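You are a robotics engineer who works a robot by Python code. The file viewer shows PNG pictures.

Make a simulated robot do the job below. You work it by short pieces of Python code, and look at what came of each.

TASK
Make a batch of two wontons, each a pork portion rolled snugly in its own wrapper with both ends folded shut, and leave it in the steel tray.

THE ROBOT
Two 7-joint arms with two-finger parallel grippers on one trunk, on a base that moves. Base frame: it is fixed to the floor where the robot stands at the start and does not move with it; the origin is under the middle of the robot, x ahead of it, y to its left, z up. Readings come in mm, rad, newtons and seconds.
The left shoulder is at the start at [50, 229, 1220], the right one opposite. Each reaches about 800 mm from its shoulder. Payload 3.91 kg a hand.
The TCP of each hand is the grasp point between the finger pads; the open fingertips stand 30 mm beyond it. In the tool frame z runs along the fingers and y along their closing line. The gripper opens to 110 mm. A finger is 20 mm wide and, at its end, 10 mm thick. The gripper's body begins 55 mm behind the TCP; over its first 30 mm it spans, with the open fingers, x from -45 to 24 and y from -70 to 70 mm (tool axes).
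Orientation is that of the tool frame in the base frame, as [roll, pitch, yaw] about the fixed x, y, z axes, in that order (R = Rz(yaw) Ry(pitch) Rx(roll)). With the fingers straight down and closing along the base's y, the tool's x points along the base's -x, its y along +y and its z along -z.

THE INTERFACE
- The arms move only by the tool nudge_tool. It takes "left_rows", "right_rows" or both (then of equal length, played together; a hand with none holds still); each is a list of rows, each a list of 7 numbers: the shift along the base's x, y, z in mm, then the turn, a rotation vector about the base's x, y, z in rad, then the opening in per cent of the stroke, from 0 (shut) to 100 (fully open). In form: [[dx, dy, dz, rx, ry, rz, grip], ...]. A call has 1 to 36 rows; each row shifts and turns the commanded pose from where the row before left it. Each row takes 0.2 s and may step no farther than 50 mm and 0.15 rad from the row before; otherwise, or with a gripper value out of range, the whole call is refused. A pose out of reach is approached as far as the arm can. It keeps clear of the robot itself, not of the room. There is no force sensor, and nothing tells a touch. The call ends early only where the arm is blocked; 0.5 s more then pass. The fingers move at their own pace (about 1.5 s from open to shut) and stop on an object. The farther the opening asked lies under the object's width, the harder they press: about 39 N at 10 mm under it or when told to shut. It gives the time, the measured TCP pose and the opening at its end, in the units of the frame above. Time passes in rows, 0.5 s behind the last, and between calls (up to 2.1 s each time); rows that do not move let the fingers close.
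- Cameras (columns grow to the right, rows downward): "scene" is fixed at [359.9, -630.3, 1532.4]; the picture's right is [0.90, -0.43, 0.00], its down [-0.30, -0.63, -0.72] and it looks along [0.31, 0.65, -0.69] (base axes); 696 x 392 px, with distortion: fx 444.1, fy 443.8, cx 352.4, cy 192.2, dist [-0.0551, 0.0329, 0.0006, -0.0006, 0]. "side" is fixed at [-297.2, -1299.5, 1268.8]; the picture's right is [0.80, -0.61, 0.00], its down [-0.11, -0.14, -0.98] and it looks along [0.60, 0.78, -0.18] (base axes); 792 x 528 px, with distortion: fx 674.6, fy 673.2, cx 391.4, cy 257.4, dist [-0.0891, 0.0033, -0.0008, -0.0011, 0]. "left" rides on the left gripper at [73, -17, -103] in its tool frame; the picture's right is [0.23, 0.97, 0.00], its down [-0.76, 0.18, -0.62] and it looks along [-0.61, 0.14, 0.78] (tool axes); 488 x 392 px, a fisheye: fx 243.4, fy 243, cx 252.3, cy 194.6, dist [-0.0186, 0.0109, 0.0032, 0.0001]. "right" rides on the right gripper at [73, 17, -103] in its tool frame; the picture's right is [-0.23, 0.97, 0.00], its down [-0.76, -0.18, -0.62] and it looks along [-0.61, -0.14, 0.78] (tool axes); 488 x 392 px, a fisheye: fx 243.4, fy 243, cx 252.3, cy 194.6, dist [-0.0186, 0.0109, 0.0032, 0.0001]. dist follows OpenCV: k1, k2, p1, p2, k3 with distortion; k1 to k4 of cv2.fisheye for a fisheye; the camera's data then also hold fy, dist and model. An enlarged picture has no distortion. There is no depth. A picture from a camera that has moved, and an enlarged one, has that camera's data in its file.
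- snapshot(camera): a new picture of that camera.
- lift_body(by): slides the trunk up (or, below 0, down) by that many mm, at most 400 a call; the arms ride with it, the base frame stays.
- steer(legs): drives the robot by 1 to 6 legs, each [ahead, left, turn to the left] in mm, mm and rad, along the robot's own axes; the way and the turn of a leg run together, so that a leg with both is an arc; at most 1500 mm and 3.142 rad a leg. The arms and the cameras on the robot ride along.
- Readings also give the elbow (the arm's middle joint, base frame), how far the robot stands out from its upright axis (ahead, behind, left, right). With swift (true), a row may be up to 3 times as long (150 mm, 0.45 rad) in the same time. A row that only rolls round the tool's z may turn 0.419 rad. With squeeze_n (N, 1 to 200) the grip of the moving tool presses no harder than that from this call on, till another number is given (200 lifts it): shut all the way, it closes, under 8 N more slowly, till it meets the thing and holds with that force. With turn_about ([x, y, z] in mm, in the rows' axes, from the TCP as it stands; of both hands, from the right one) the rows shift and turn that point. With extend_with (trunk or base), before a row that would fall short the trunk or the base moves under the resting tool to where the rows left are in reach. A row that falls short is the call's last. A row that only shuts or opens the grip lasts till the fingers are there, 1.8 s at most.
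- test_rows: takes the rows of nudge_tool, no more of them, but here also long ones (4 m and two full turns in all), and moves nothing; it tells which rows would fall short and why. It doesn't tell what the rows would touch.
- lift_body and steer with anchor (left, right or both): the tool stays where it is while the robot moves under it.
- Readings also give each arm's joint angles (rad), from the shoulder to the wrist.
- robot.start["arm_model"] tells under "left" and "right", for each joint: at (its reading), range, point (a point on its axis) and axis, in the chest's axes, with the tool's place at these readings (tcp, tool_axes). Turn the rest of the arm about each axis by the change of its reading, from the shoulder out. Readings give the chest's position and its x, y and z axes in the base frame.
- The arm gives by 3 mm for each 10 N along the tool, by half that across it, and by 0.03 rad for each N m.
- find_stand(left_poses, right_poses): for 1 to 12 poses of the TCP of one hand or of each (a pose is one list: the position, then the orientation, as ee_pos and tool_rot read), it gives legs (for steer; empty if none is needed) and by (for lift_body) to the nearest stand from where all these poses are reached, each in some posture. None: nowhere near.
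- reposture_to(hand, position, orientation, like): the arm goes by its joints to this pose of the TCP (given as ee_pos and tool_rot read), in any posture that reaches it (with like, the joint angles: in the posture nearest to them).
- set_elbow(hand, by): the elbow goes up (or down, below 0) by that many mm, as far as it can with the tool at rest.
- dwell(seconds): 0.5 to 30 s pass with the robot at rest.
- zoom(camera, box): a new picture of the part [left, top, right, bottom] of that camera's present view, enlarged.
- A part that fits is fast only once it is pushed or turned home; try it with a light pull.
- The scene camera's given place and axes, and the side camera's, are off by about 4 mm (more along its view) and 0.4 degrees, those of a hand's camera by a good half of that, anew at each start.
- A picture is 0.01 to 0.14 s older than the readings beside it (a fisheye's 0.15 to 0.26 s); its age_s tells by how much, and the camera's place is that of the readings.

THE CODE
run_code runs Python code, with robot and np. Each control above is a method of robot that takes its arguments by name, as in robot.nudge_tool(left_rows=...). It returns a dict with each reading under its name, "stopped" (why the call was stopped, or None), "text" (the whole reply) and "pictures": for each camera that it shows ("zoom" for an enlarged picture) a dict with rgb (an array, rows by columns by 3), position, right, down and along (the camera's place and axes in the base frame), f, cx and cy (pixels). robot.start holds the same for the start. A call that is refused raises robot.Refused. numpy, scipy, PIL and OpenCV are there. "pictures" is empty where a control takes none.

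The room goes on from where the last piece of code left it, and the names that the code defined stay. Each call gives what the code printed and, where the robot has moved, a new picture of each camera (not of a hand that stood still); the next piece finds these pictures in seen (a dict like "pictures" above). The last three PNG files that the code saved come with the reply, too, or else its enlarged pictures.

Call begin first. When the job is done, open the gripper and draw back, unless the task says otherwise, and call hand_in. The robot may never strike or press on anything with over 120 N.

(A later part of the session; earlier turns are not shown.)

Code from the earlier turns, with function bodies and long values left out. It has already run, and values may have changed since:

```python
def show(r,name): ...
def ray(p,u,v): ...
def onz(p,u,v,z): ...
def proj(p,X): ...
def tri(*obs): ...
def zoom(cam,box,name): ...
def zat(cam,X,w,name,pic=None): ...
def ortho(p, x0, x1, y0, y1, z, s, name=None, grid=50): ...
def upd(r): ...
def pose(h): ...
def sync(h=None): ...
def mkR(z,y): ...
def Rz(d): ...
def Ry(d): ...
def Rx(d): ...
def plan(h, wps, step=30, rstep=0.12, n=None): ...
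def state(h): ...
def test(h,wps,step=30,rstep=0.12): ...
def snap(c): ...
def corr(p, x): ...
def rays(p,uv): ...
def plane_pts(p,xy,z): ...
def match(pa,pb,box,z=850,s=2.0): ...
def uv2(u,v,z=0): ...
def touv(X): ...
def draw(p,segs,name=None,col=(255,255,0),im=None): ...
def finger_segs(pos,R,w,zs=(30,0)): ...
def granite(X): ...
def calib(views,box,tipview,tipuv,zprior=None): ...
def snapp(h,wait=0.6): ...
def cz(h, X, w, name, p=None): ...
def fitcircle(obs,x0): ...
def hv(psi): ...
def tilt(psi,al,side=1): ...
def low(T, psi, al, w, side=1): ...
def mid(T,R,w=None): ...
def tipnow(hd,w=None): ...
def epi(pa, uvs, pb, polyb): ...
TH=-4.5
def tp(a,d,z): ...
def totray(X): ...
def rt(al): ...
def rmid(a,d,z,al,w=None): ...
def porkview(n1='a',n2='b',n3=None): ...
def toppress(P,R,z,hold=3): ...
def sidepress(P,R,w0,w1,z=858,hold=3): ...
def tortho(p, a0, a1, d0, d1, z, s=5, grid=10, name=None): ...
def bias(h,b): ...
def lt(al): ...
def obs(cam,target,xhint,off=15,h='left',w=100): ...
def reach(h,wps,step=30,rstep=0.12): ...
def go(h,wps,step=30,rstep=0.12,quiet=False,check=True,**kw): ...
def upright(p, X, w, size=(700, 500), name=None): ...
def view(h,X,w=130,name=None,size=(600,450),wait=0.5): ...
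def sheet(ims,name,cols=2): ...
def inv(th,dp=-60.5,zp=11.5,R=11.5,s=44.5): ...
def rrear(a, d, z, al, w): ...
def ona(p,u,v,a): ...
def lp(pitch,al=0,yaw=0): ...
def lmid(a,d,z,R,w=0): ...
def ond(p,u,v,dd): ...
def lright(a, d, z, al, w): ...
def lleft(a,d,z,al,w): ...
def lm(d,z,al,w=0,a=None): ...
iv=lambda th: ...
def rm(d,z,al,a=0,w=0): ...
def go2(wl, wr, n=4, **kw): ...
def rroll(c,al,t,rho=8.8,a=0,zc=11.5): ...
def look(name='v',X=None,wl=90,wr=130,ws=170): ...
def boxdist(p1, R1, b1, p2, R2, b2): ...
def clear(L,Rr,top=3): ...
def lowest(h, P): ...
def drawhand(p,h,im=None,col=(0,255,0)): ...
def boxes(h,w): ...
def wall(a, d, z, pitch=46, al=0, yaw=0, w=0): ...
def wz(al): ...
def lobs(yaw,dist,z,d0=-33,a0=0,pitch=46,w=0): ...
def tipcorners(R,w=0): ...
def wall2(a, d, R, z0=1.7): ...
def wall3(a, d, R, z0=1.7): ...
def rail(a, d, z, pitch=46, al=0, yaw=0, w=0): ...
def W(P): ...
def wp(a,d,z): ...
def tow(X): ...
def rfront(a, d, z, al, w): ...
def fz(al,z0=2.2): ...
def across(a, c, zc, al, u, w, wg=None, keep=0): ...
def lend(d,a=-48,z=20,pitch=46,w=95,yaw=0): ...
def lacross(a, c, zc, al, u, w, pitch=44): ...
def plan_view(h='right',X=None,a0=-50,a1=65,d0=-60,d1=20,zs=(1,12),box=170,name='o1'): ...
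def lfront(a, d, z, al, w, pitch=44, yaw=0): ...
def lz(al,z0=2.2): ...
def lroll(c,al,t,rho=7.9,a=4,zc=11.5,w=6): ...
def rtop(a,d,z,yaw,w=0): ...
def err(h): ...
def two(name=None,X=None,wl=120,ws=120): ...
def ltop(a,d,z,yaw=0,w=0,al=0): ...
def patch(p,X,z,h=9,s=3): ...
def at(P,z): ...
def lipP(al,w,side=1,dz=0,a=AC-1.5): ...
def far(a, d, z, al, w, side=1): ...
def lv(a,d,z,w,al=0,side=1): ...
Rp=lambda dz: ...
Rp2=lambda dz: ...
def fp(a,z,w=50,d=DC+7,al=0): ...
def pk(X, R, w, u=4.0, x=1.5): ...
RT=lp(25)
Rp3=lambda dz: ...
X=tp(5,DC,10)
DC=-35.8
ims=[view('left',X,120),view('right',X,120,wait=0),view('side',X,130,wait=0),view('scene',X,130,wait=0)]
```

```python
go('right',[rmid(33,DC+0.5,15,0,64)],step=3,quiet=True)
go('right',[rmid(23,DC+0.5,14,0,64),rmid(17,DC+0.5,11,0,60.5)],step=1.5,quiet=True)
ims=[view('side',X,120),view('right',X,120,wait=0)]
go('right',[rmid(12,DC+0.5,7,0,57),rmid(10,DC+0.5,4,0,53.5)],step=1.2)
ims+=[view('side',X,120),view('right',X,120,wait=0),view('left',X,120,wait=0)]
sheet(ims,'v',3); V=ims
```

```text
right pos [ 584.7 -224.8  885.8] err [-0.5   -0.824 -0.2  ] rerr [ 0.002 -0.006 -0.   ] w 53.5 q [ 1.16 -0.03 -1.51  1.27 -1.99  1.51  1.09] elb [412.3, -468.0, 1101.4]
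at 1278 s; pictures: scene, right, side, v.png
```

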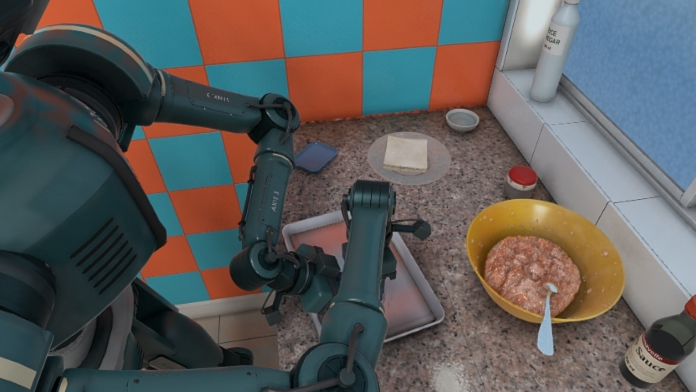

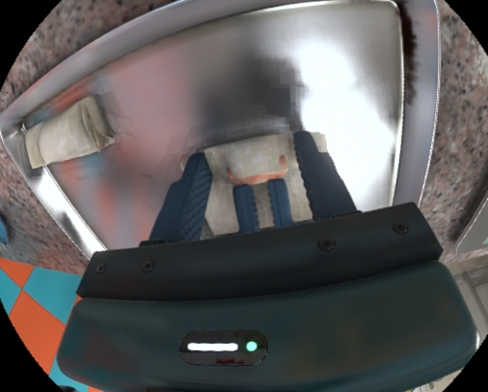

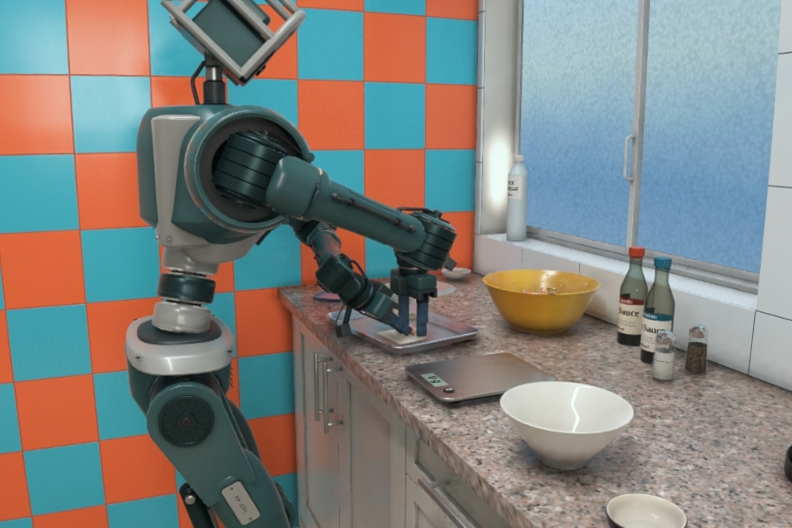

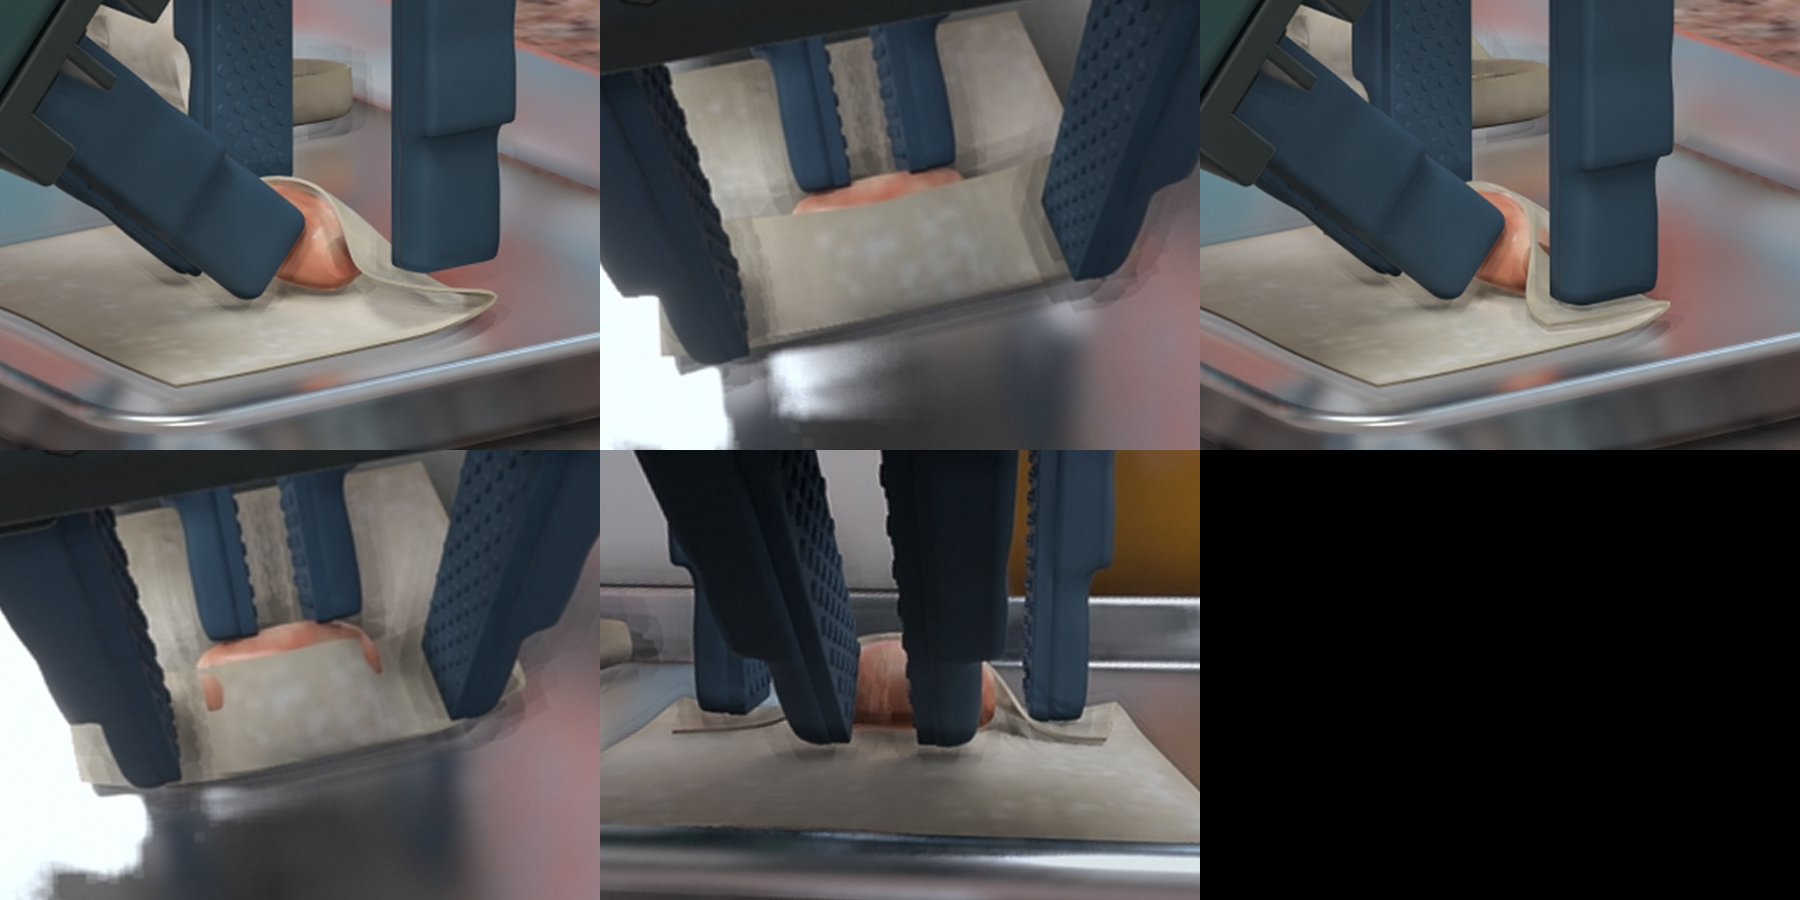

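```python
go('right',[rmid(11,DC+0.5,9,0,58),rmid(13,DC+0.5,18,0,62),rmid(15,DC+0.5,36,0,66)],step=2.5,quiet=True)
ims=[view('side',X,120),view('right',X,120,wait=0),view('left',X,120,wait=0)]
sheet(ims,'v',3); V=ims
```

```text
at 1282 s; pictures: scene, right, side, v.png
```

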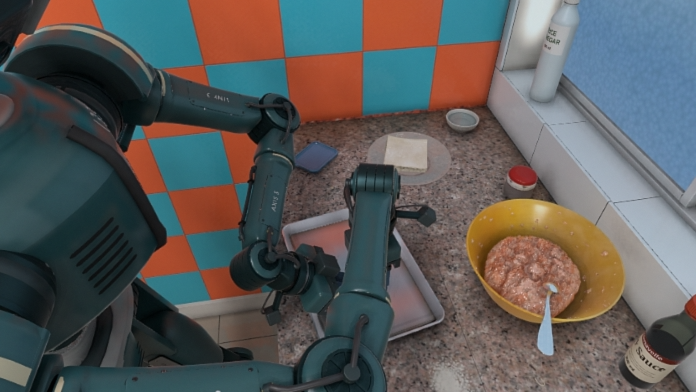

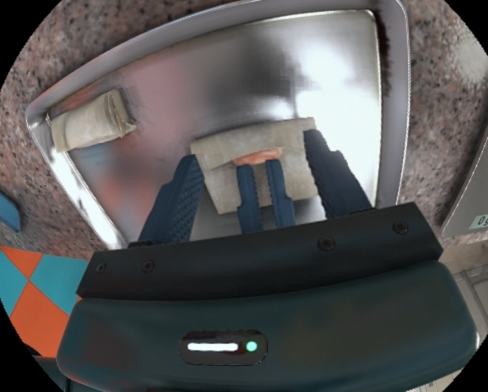

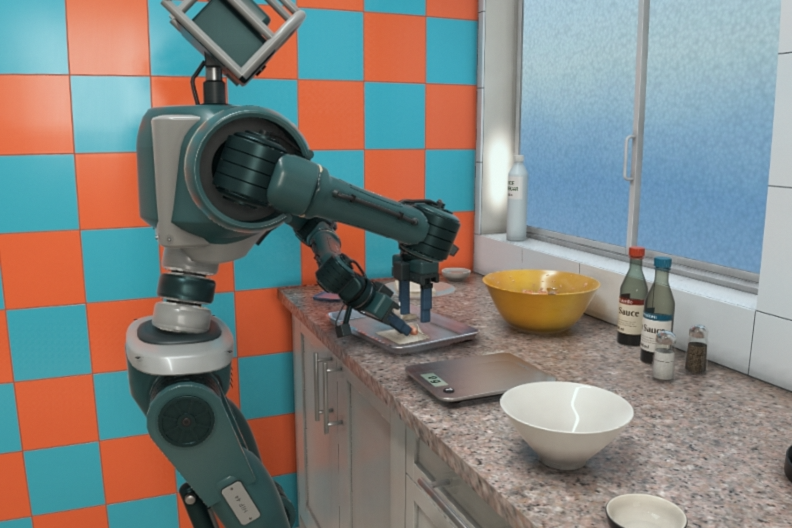

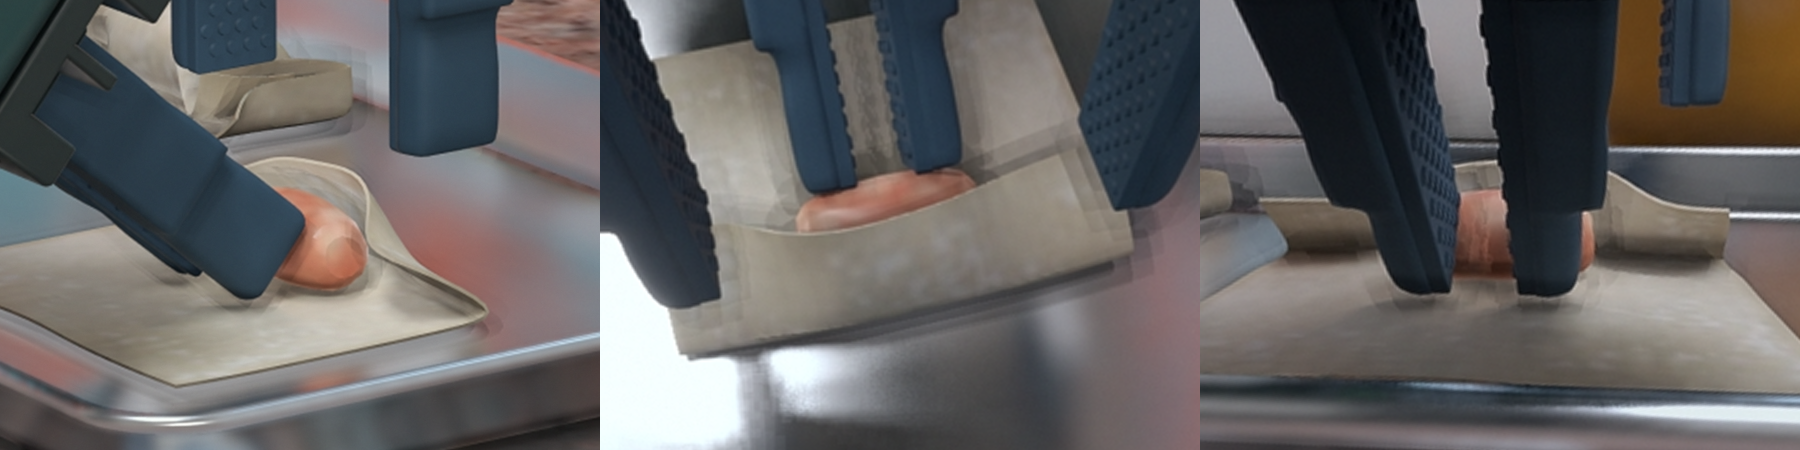

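```python
L=rail(6,DC,18,57,0,0,0)
print(clear(L,rmid(8,DC,-0.5,0,106)),clear(L,rmid(8,DC,14,0,36)),clear(rail(14,DC,28,57,0,0,0),rmid(15,DC,36,0,106)),lowest('left',L)[4:])
go('right',[rmid(30,DC+0.5,45,0,108)],step=10,quiet=True)
z=plan_view('right',a0=-60,a1=40,d0=-95,d1=25,zs=(1,12),box=230)
```

```text
[(-2.1, 'box', 'box'), (8.5, 'body', 'box'), (12.1, 'fA', 'box')] [(-2.1, 'box', 'box'), (3.0, 'fA', 'fB'), (3.0, 'fB', 'fA')] [(-1.2, 'box', 'box'), (17.9, 'box', 'body'), (19.8, 'body', 'box')] [('body', [-73.7, -88.8, 51.3]), ('box', [-47.9, -53.8, 92.9]), ('back', [-122.4, -77.8, 62.6]), ('cam', [-146.3, -68.8, 18.5])]
cam [ 99. -55. 175.]
at 1283 s; pictures: scene, right, side, o1.png
```

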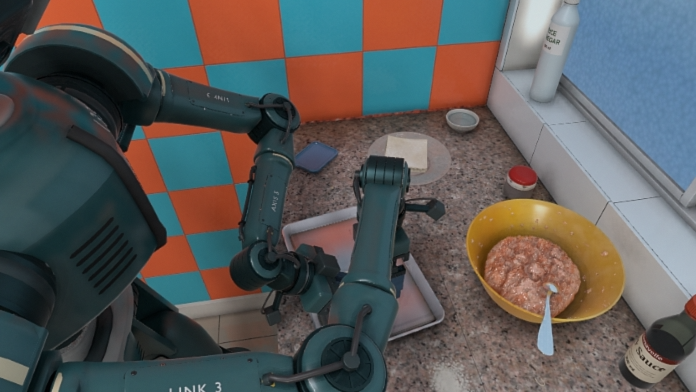

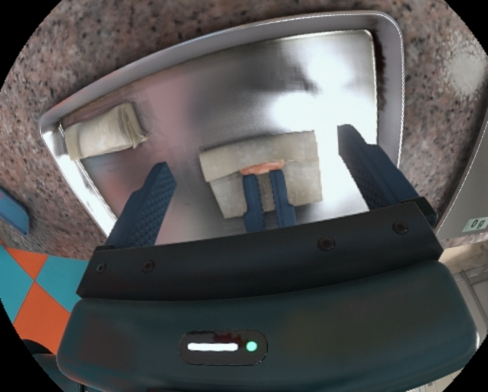

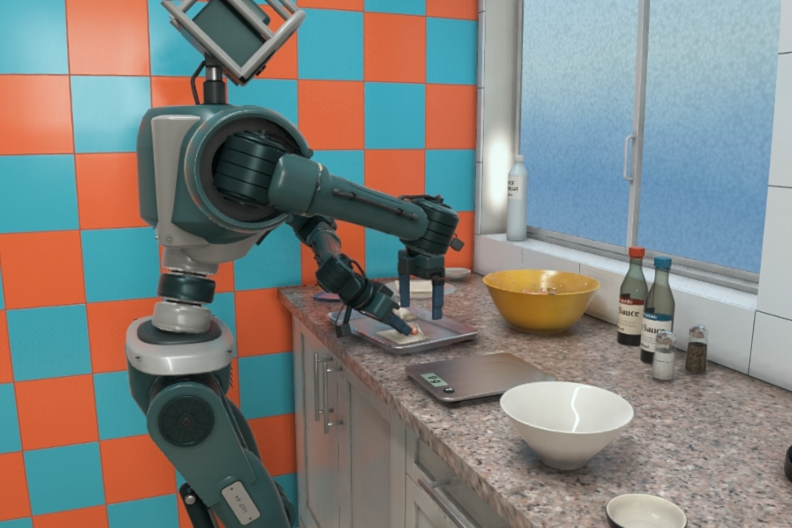

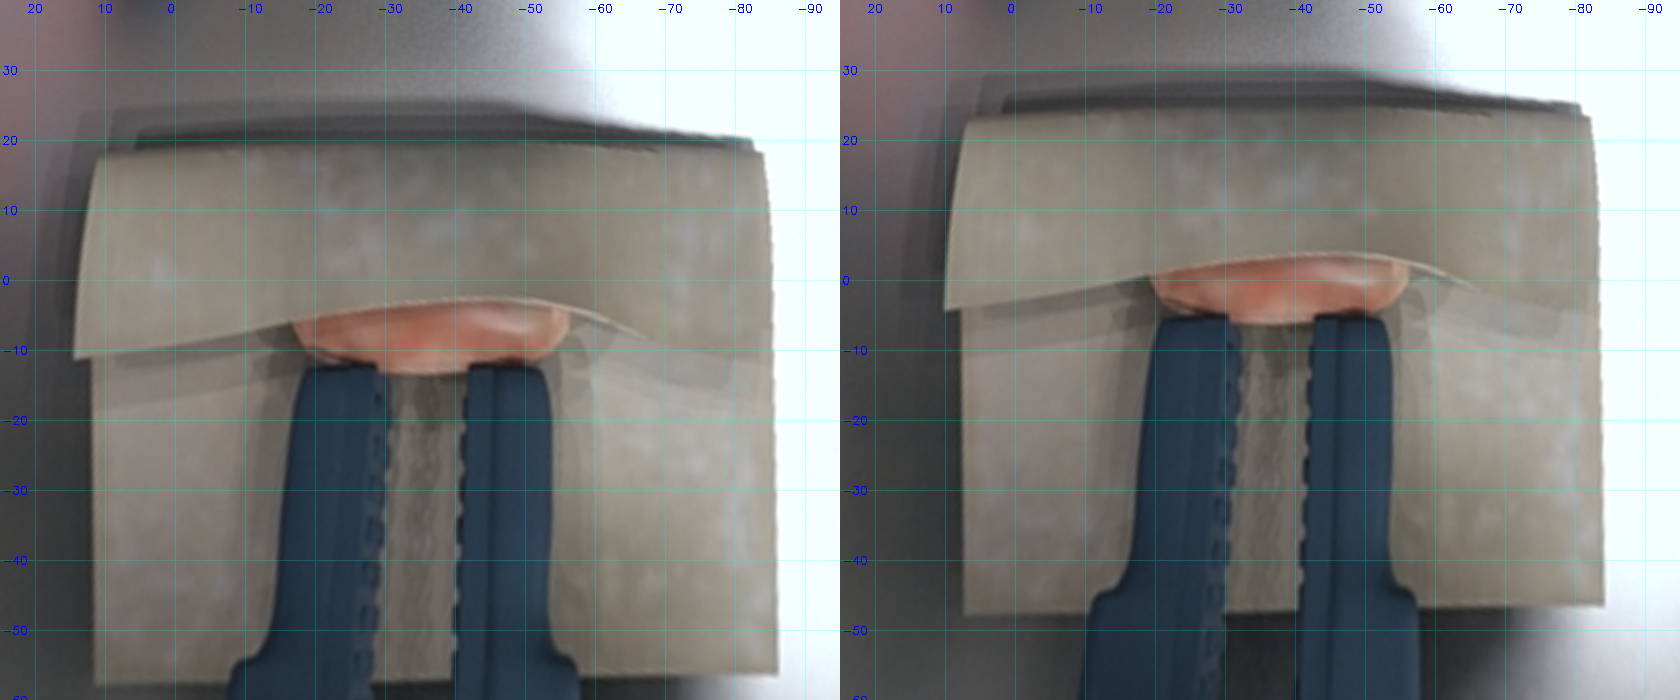

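```python
DC=-37.0
def rp(a,z,w,pitch=0,d=None,yaw=0):
    # right hand closing along d; pitch>0: body to the far side. (a,z): middle of the tips
    d=DC if d is None else d
    R=Rz(TH+yaw)*Ry(pitch)*Rz(-TH)*rt(0); return mid(tp(a,d,z),R,w)
print(rp(0,0,0,10)[1].apply([0,0,1]).round(2))
Lh=lambda a,z:rail(a,DC+0.7,z,57,0,0,0)
print(clear(Lh(4,18),rp(11,0,106,5)),clear(Lh(4,18),rp(11,14,36,5)),clear(Lh(12,26),rp(40,45,108,5)))
go('right',[rp(40,45,108,5)],step=10,quiet=True)
go('left',[rail(-19,DC+0.7,6,50,0,0,10),rail(-21,DC+0.7,24,55,0,0,0),Lh(-5,29),Lh(12,27)],step=4,quiet=True)
ims=[view('side',X,120)]
go('left',[Lh(10,22),Lh(5,18.5)],step=1.5)
ims+=[view('side',X,120),view('right',X,120,wait=0),view('left',X,120,wait=0)]
sheet(ims,'v'); V=ims
```

```text
[-0.17  0.01 -0.98]
[(12.4, 'box', 'box'), (21.4, 'body', 'box'), (22.6, 'fA', 'box')] [(4.4, 'fA', 'fB'), (4.4, 'fB', 'fA'), (7.3, 'tipA', 'fB')] [(30.1, 'box', 'box'), (38.3, 'fA', 'fB'), (38.3, 'fA', 'tipB')]
left pos [ 563.4 -224.   896.1] err [ 3.188 -0.988  1.293] rerr [-0.004  0.004 -0.004] w 0.0 q [ 1.03  0.42 -1.86  2.04 -0.02 -1.78  1.95] elb [521.8, 57.5, 1070.0]
at 1290 s; pictures: scene, right, left, side, v.png
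```

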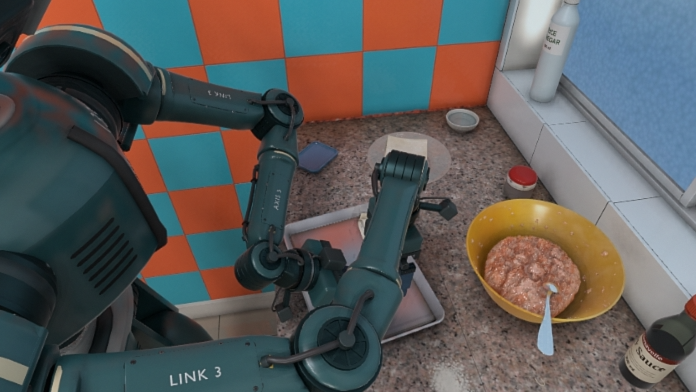

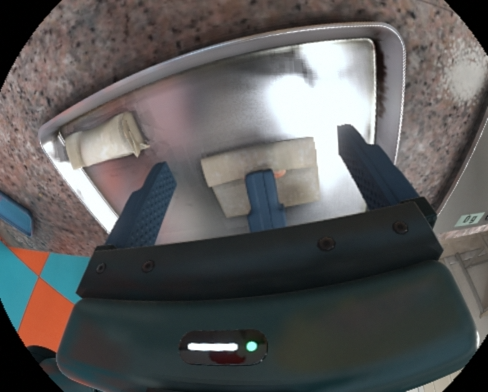

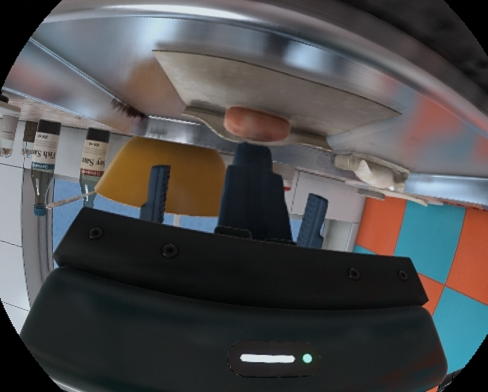

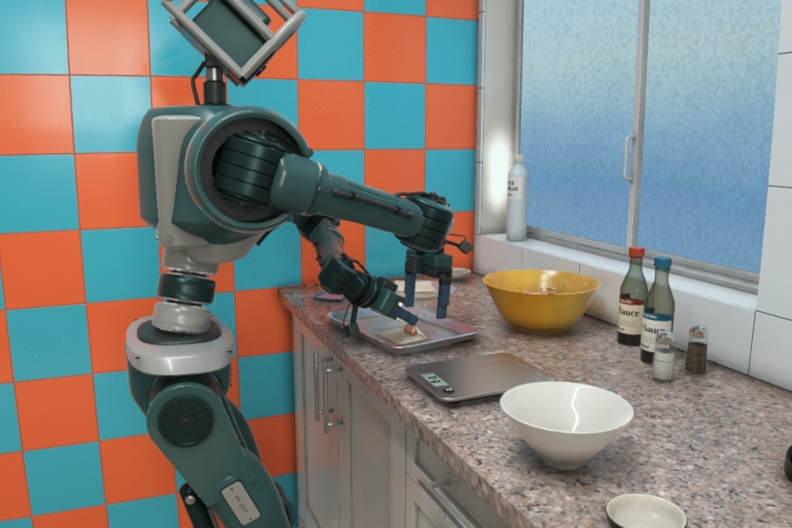

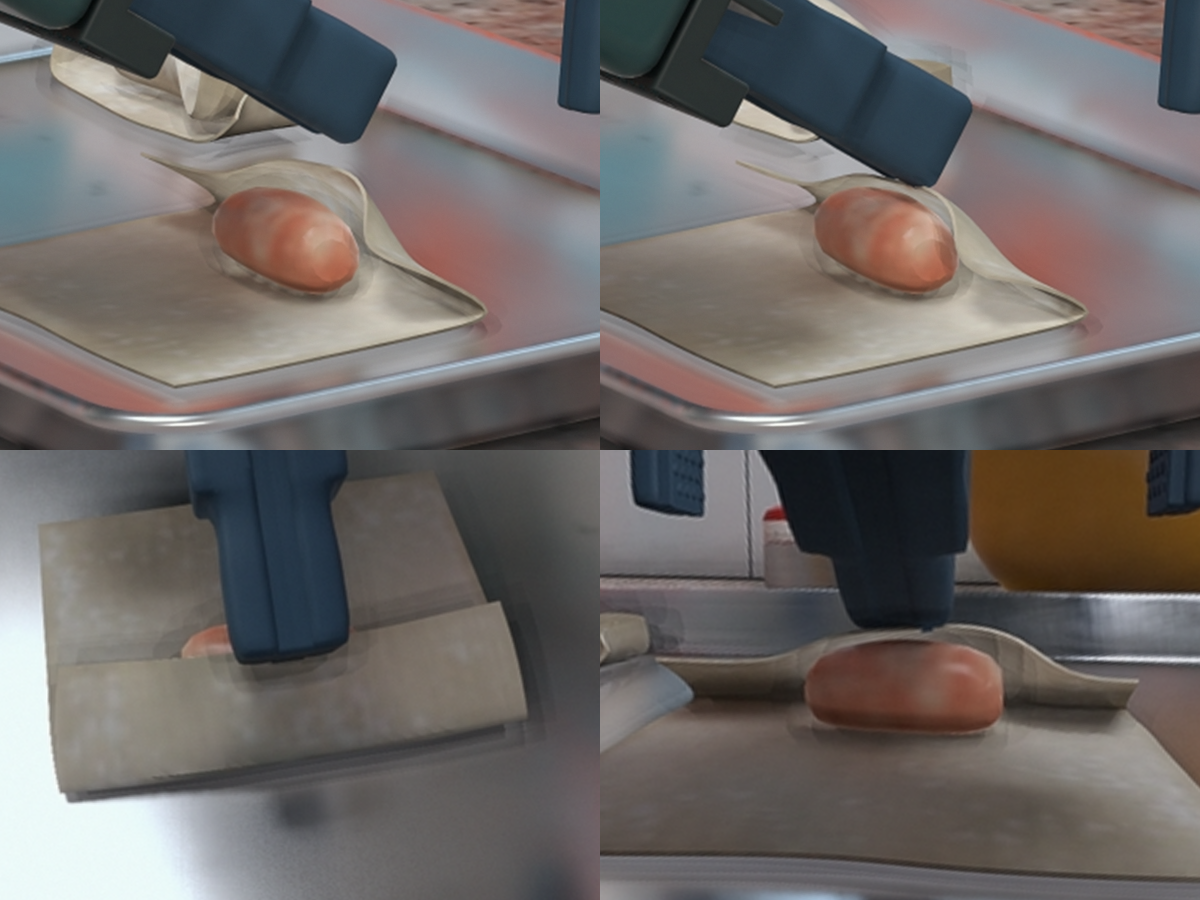

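```python
print(clear(Lh(5,18.5),rp(11,0,106,3)))
go('right',[rp(20,25,108,3),rp(11,12,108,3)],step=6,quiet=True)
go('right',[rp(11,-0.6,108,3)],step=2.5)
go('right',[rp(11,-0.6,99,3),rp(11,-0.6,93,3)],step=1,quiet=True)
ims=[view('left',X,120),view('side',X,120,wait=0)]
go('right',[rp(11,5,89.5,3),rp(11,10,84,3)],step=1.3,quiet=True)
ims+=[view('left',X,120),view('side',X,120,wait=0)]
sheet(ims,'v'); V=ims
```

```text
[(7.7, 'box', 'box'), (17.3, 'body', 'box'), (18.7, 'fA', 'box')]
right pos [ 585.4 -225.7  882.2] err [-2.228  0.172  0.841] rerr [-0.001 -0.005 -0.001] w 107.9 q [ 1.16 -0.05 -1.5   1.2  -1.94  1.53  1.05] elb [410.5, -463.9, 1100.1]
at 1299 s; pictures: scene, right, side, v.png
```

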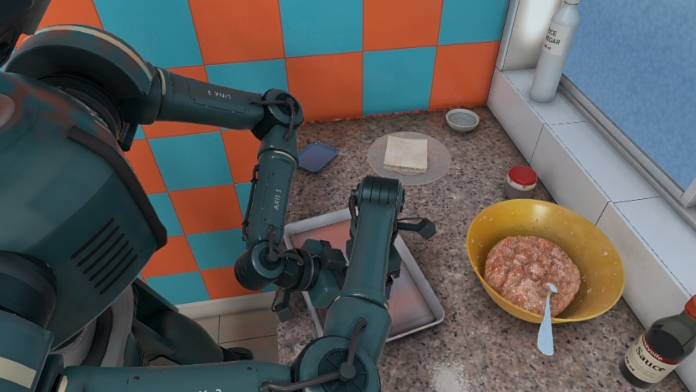

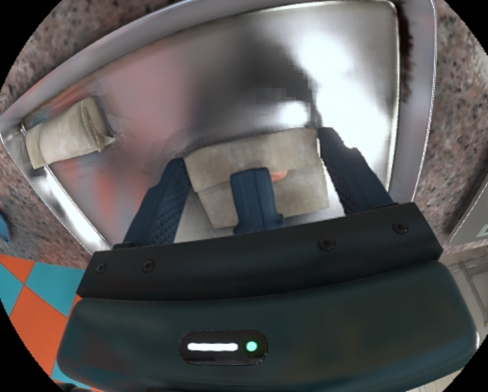

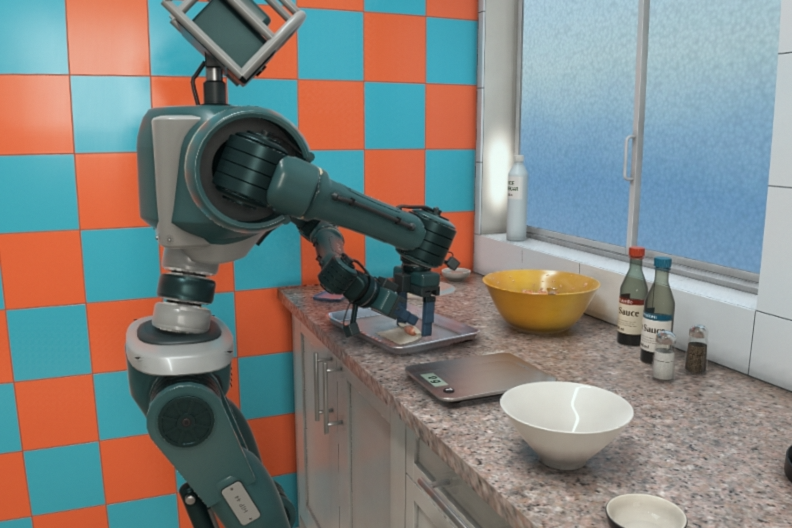

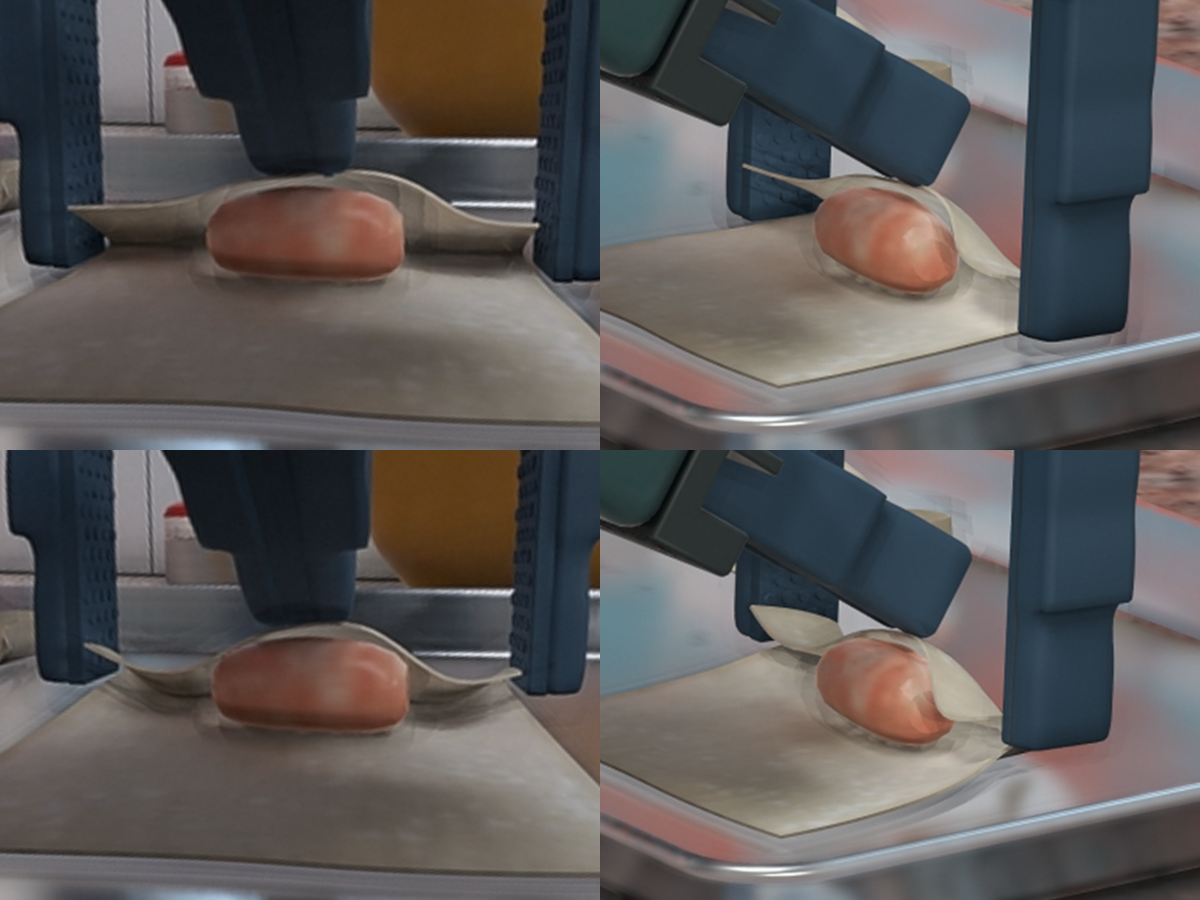

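```python
go('right',[rp(10,13.5,77,3),rp(10,15.5,68,3)],step=1.0,quiet=True)
ims=[view('left',X,110),view('side',X,120,wait=0),view('right',X,120,wait=0)]
go('right',[rp(10,16,62,3),rp(10,16,55,3)],step=1.0,quiet=True)
ims+=[view('left',X,110),view('side',X,120,wait=0),view('right',X,120,wait=0)]
sheet(ims,'v',3); V=ims
```

```text
at 1302 s; pictures: scene, right, side, v.png
```

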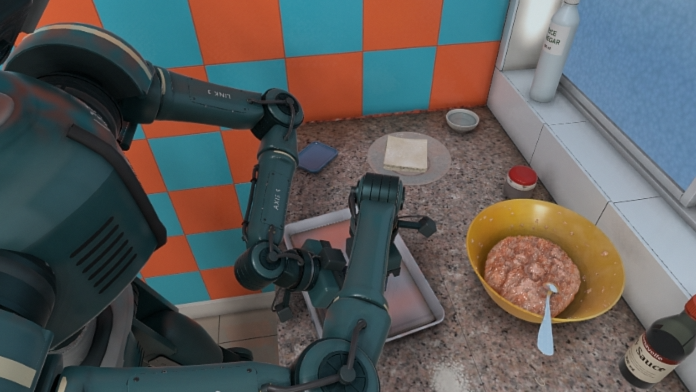

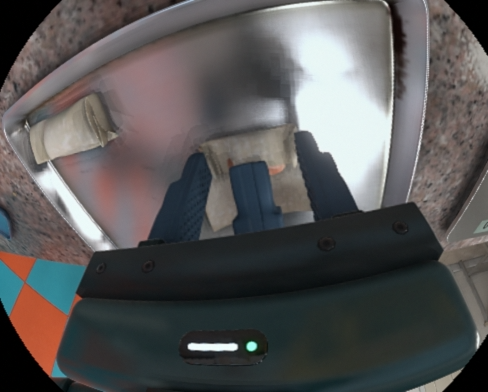

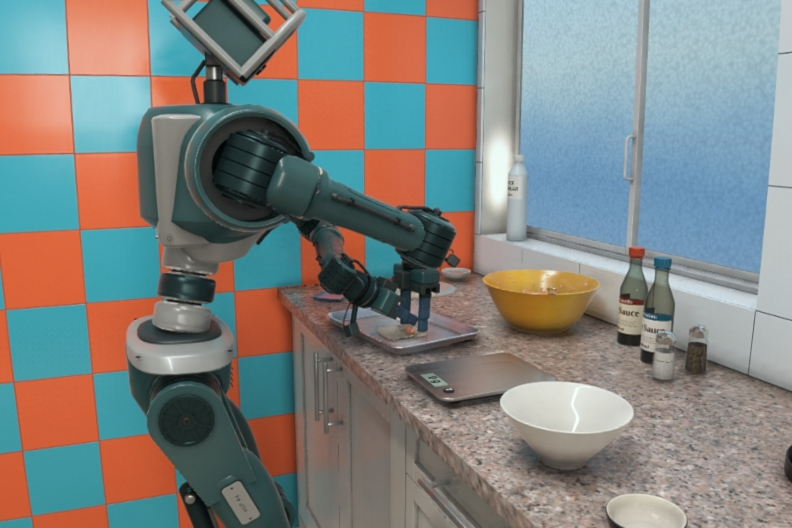

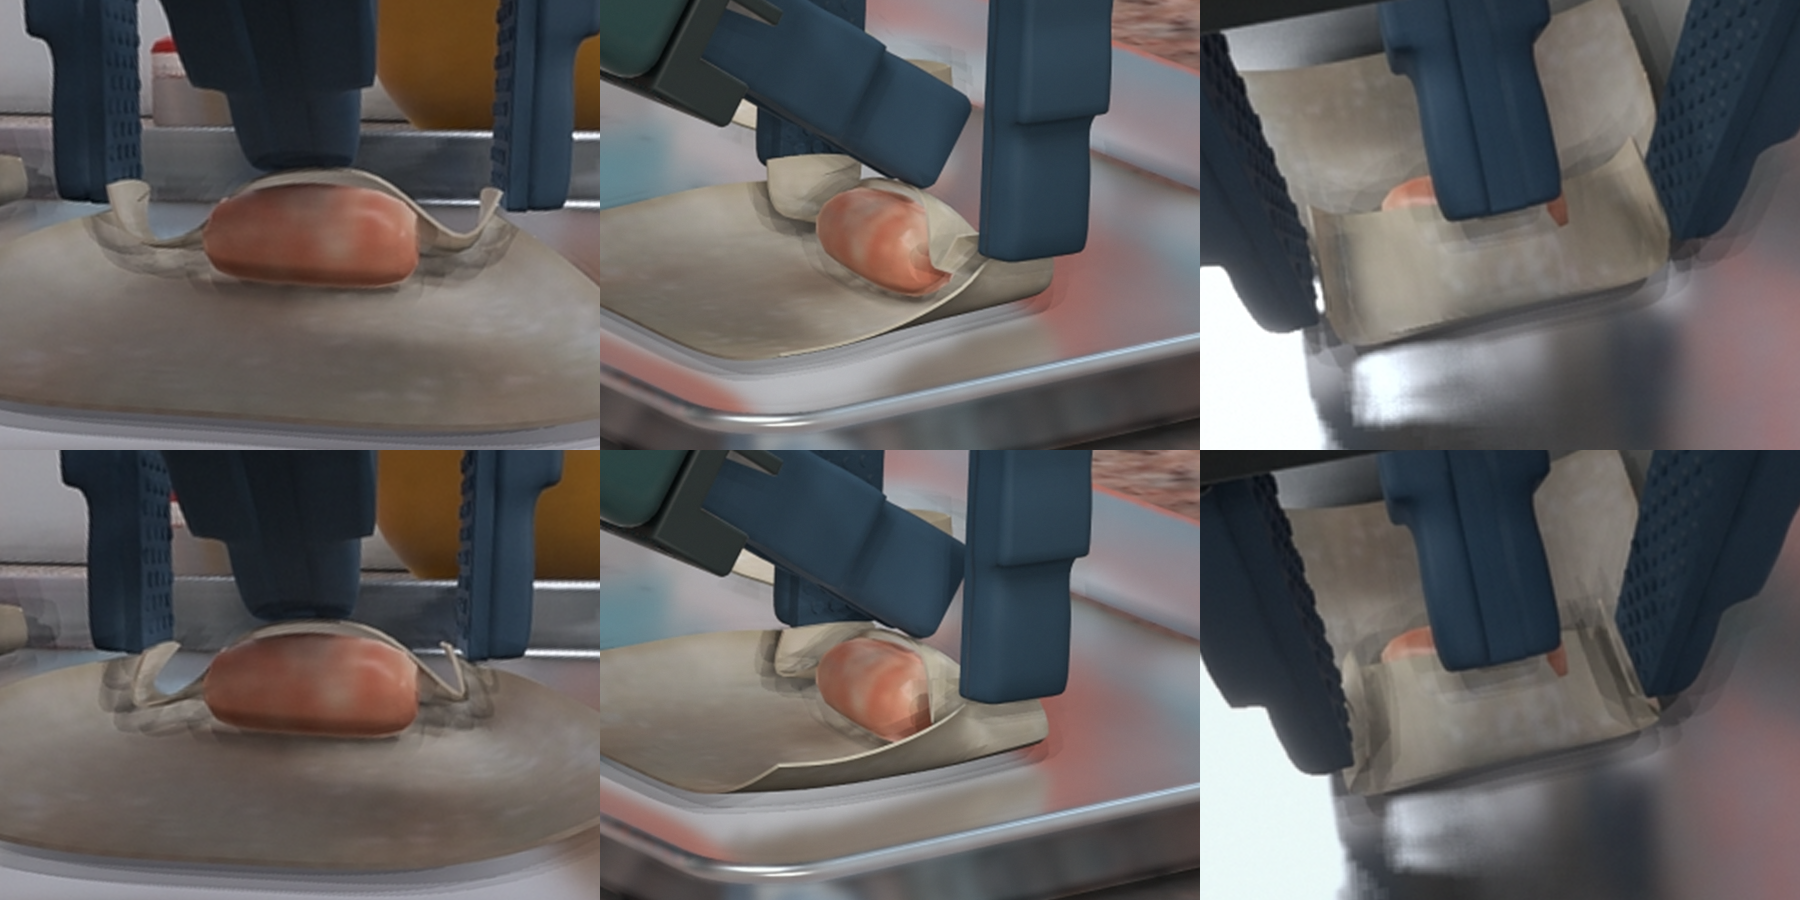

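```python
go('right',[rp(9,15,50,3),rp(9,14.5,45,3)],step=0.8,quiet=True)
ims=[view('left',X,110),view('side',X,120,wait=0),view('right',X,120,wait=0)]
sheet(ims,'v',3); V=ims
```

```text
at 1304 s; pictures: scene, right, side, v.png
```

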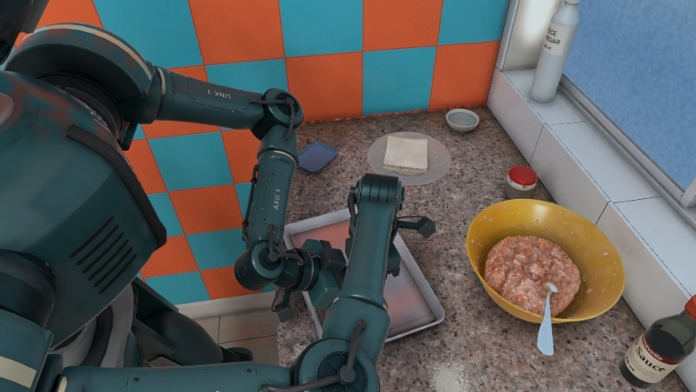

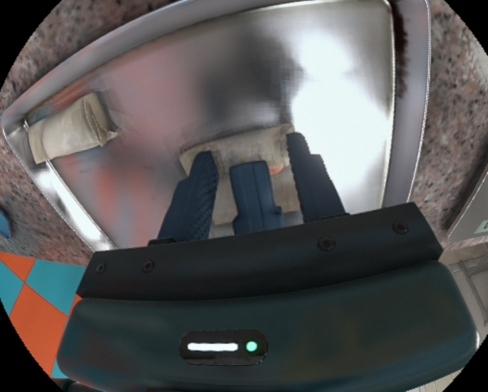

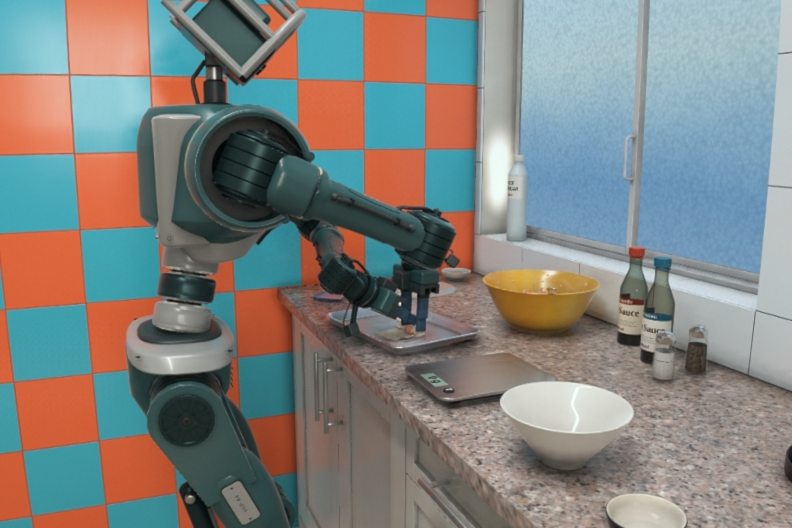

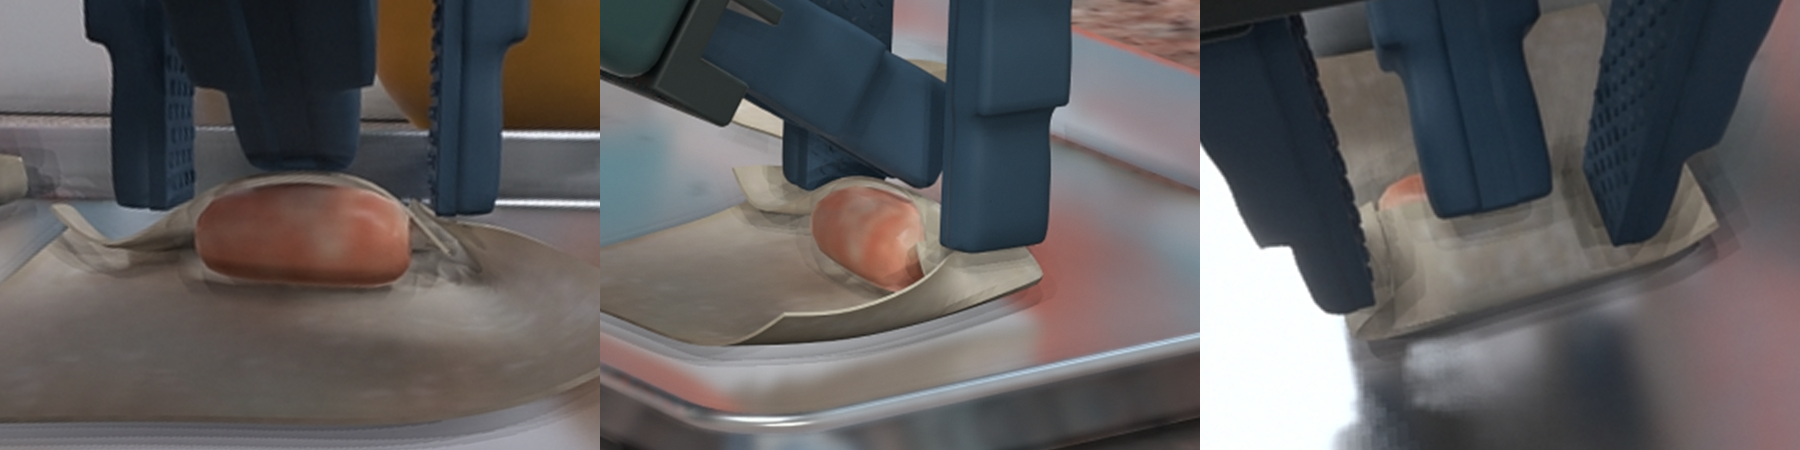

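```python
go('right',[rp(9,18,56,3),rp(10,24,70,3),rp(25,42,100,3)],step=3,quiet=True)
ims=[view('left',X,120),view('side',X,130,wait=0),view('right',X,130,wait=0)]
sheet(ims,'v',3); V=ims
z=plan_view('right',a0=-60,a1=40,d0=-95,d1=25,zs=(1,12),box=230)
```

```text
cam [102. -58. 168.]
at 1308 s; pictures: scene, right, side, v.png, o1.png
```

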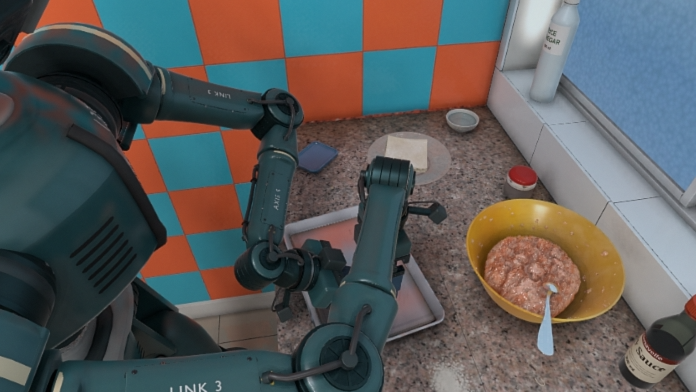

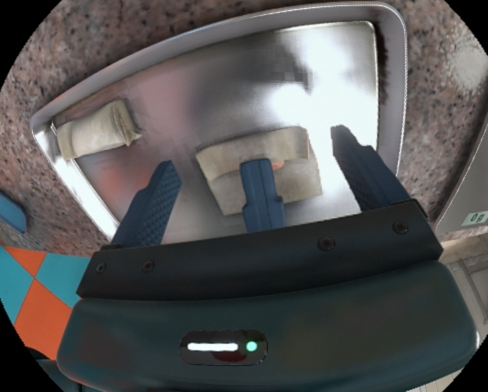

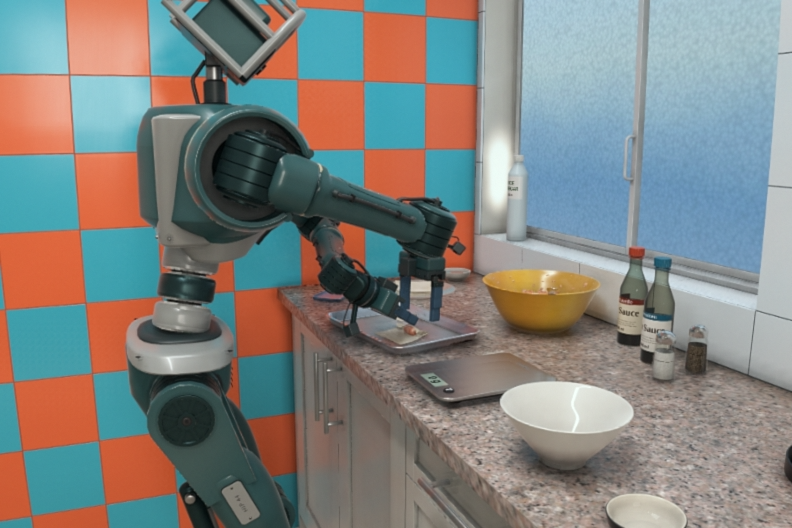

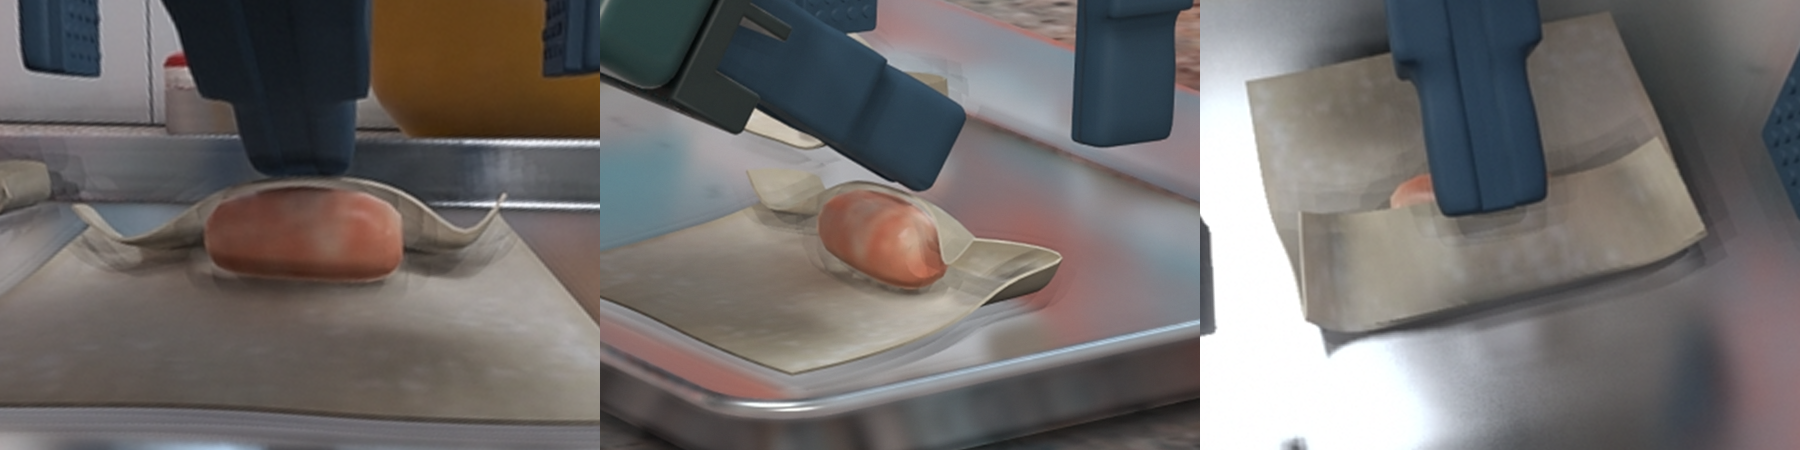

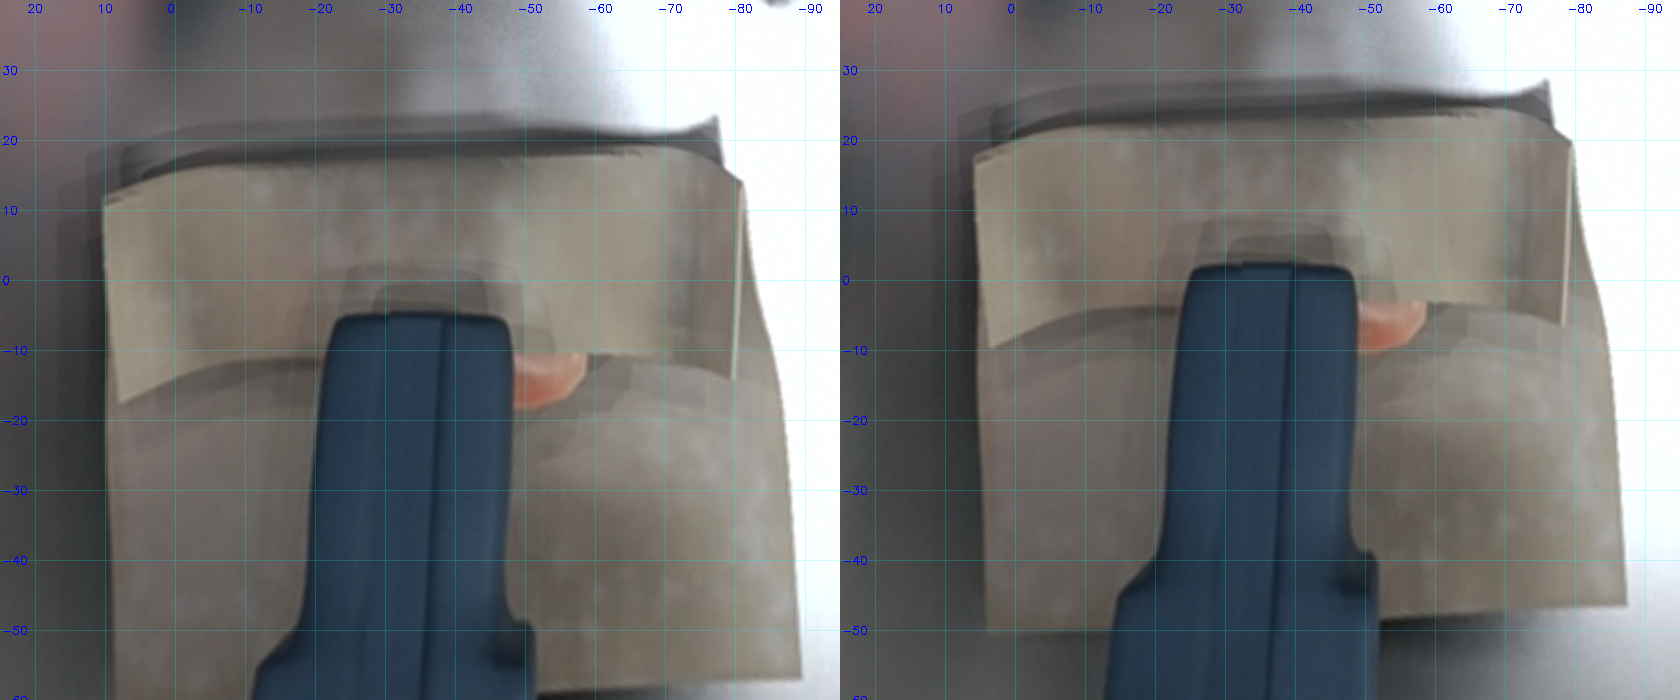

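```python
DC=-39.3; YW=2
go('left',[Lh(5,26),rail(-20,DC,32,54,0,0,0),rail(-82,DC,32,50,0,0,100)],step=8,quiet=True)
def rq(z,w,a=-28,pitch=0): return rp(a,z,w,pitch,DC,YW)
print(clear(rail(-82,DC,32,50,0,0,100),rq(0,108)),clear(rail(-82,DC,32,50,0,0,100),rq(40,108)))
go('right',[rq(42,108),rq(10,108)],step=10,quiet=True)
go('right',[rq(-0.8,108)],step=2.5)
go('right',[rq(-0.8,99),rq(-0.8,93)],step=1,quiet=True)
go('right',[rq(5,89.5),rq(10,84),rq(14,76)],step=1.2,quiet=True)
XT=tp(-25,DC,8)
ims=[view('left',XT,120),view('side',XT,130,wait=0),view('right',XT,130,wait=0)]
sheet(ims,'v',3); V=ims
```

```text
[(28.7, 'tipA', 'fB'), (30.4, 'fB', 'box'), (30.7, 'tipB', 'box')] [(28.7, 'tipA', 'fB'), (30.2, 'tipA', 'tipB'), (32.7, 'tipB', 'fA')]
right pos [ 545.9 -225.   882.8] err [-1.103 -0.018  1.6  ] rerr [-0.001 -0.001 -0.007] w 108.2 q [ 1.12  0.04 -1.52  1.45 -2.02  1.54  1.18] elb [397.5, -487.4, 1085.2]
at 1320 s; pictures: scene, right, left, side, v.png
```

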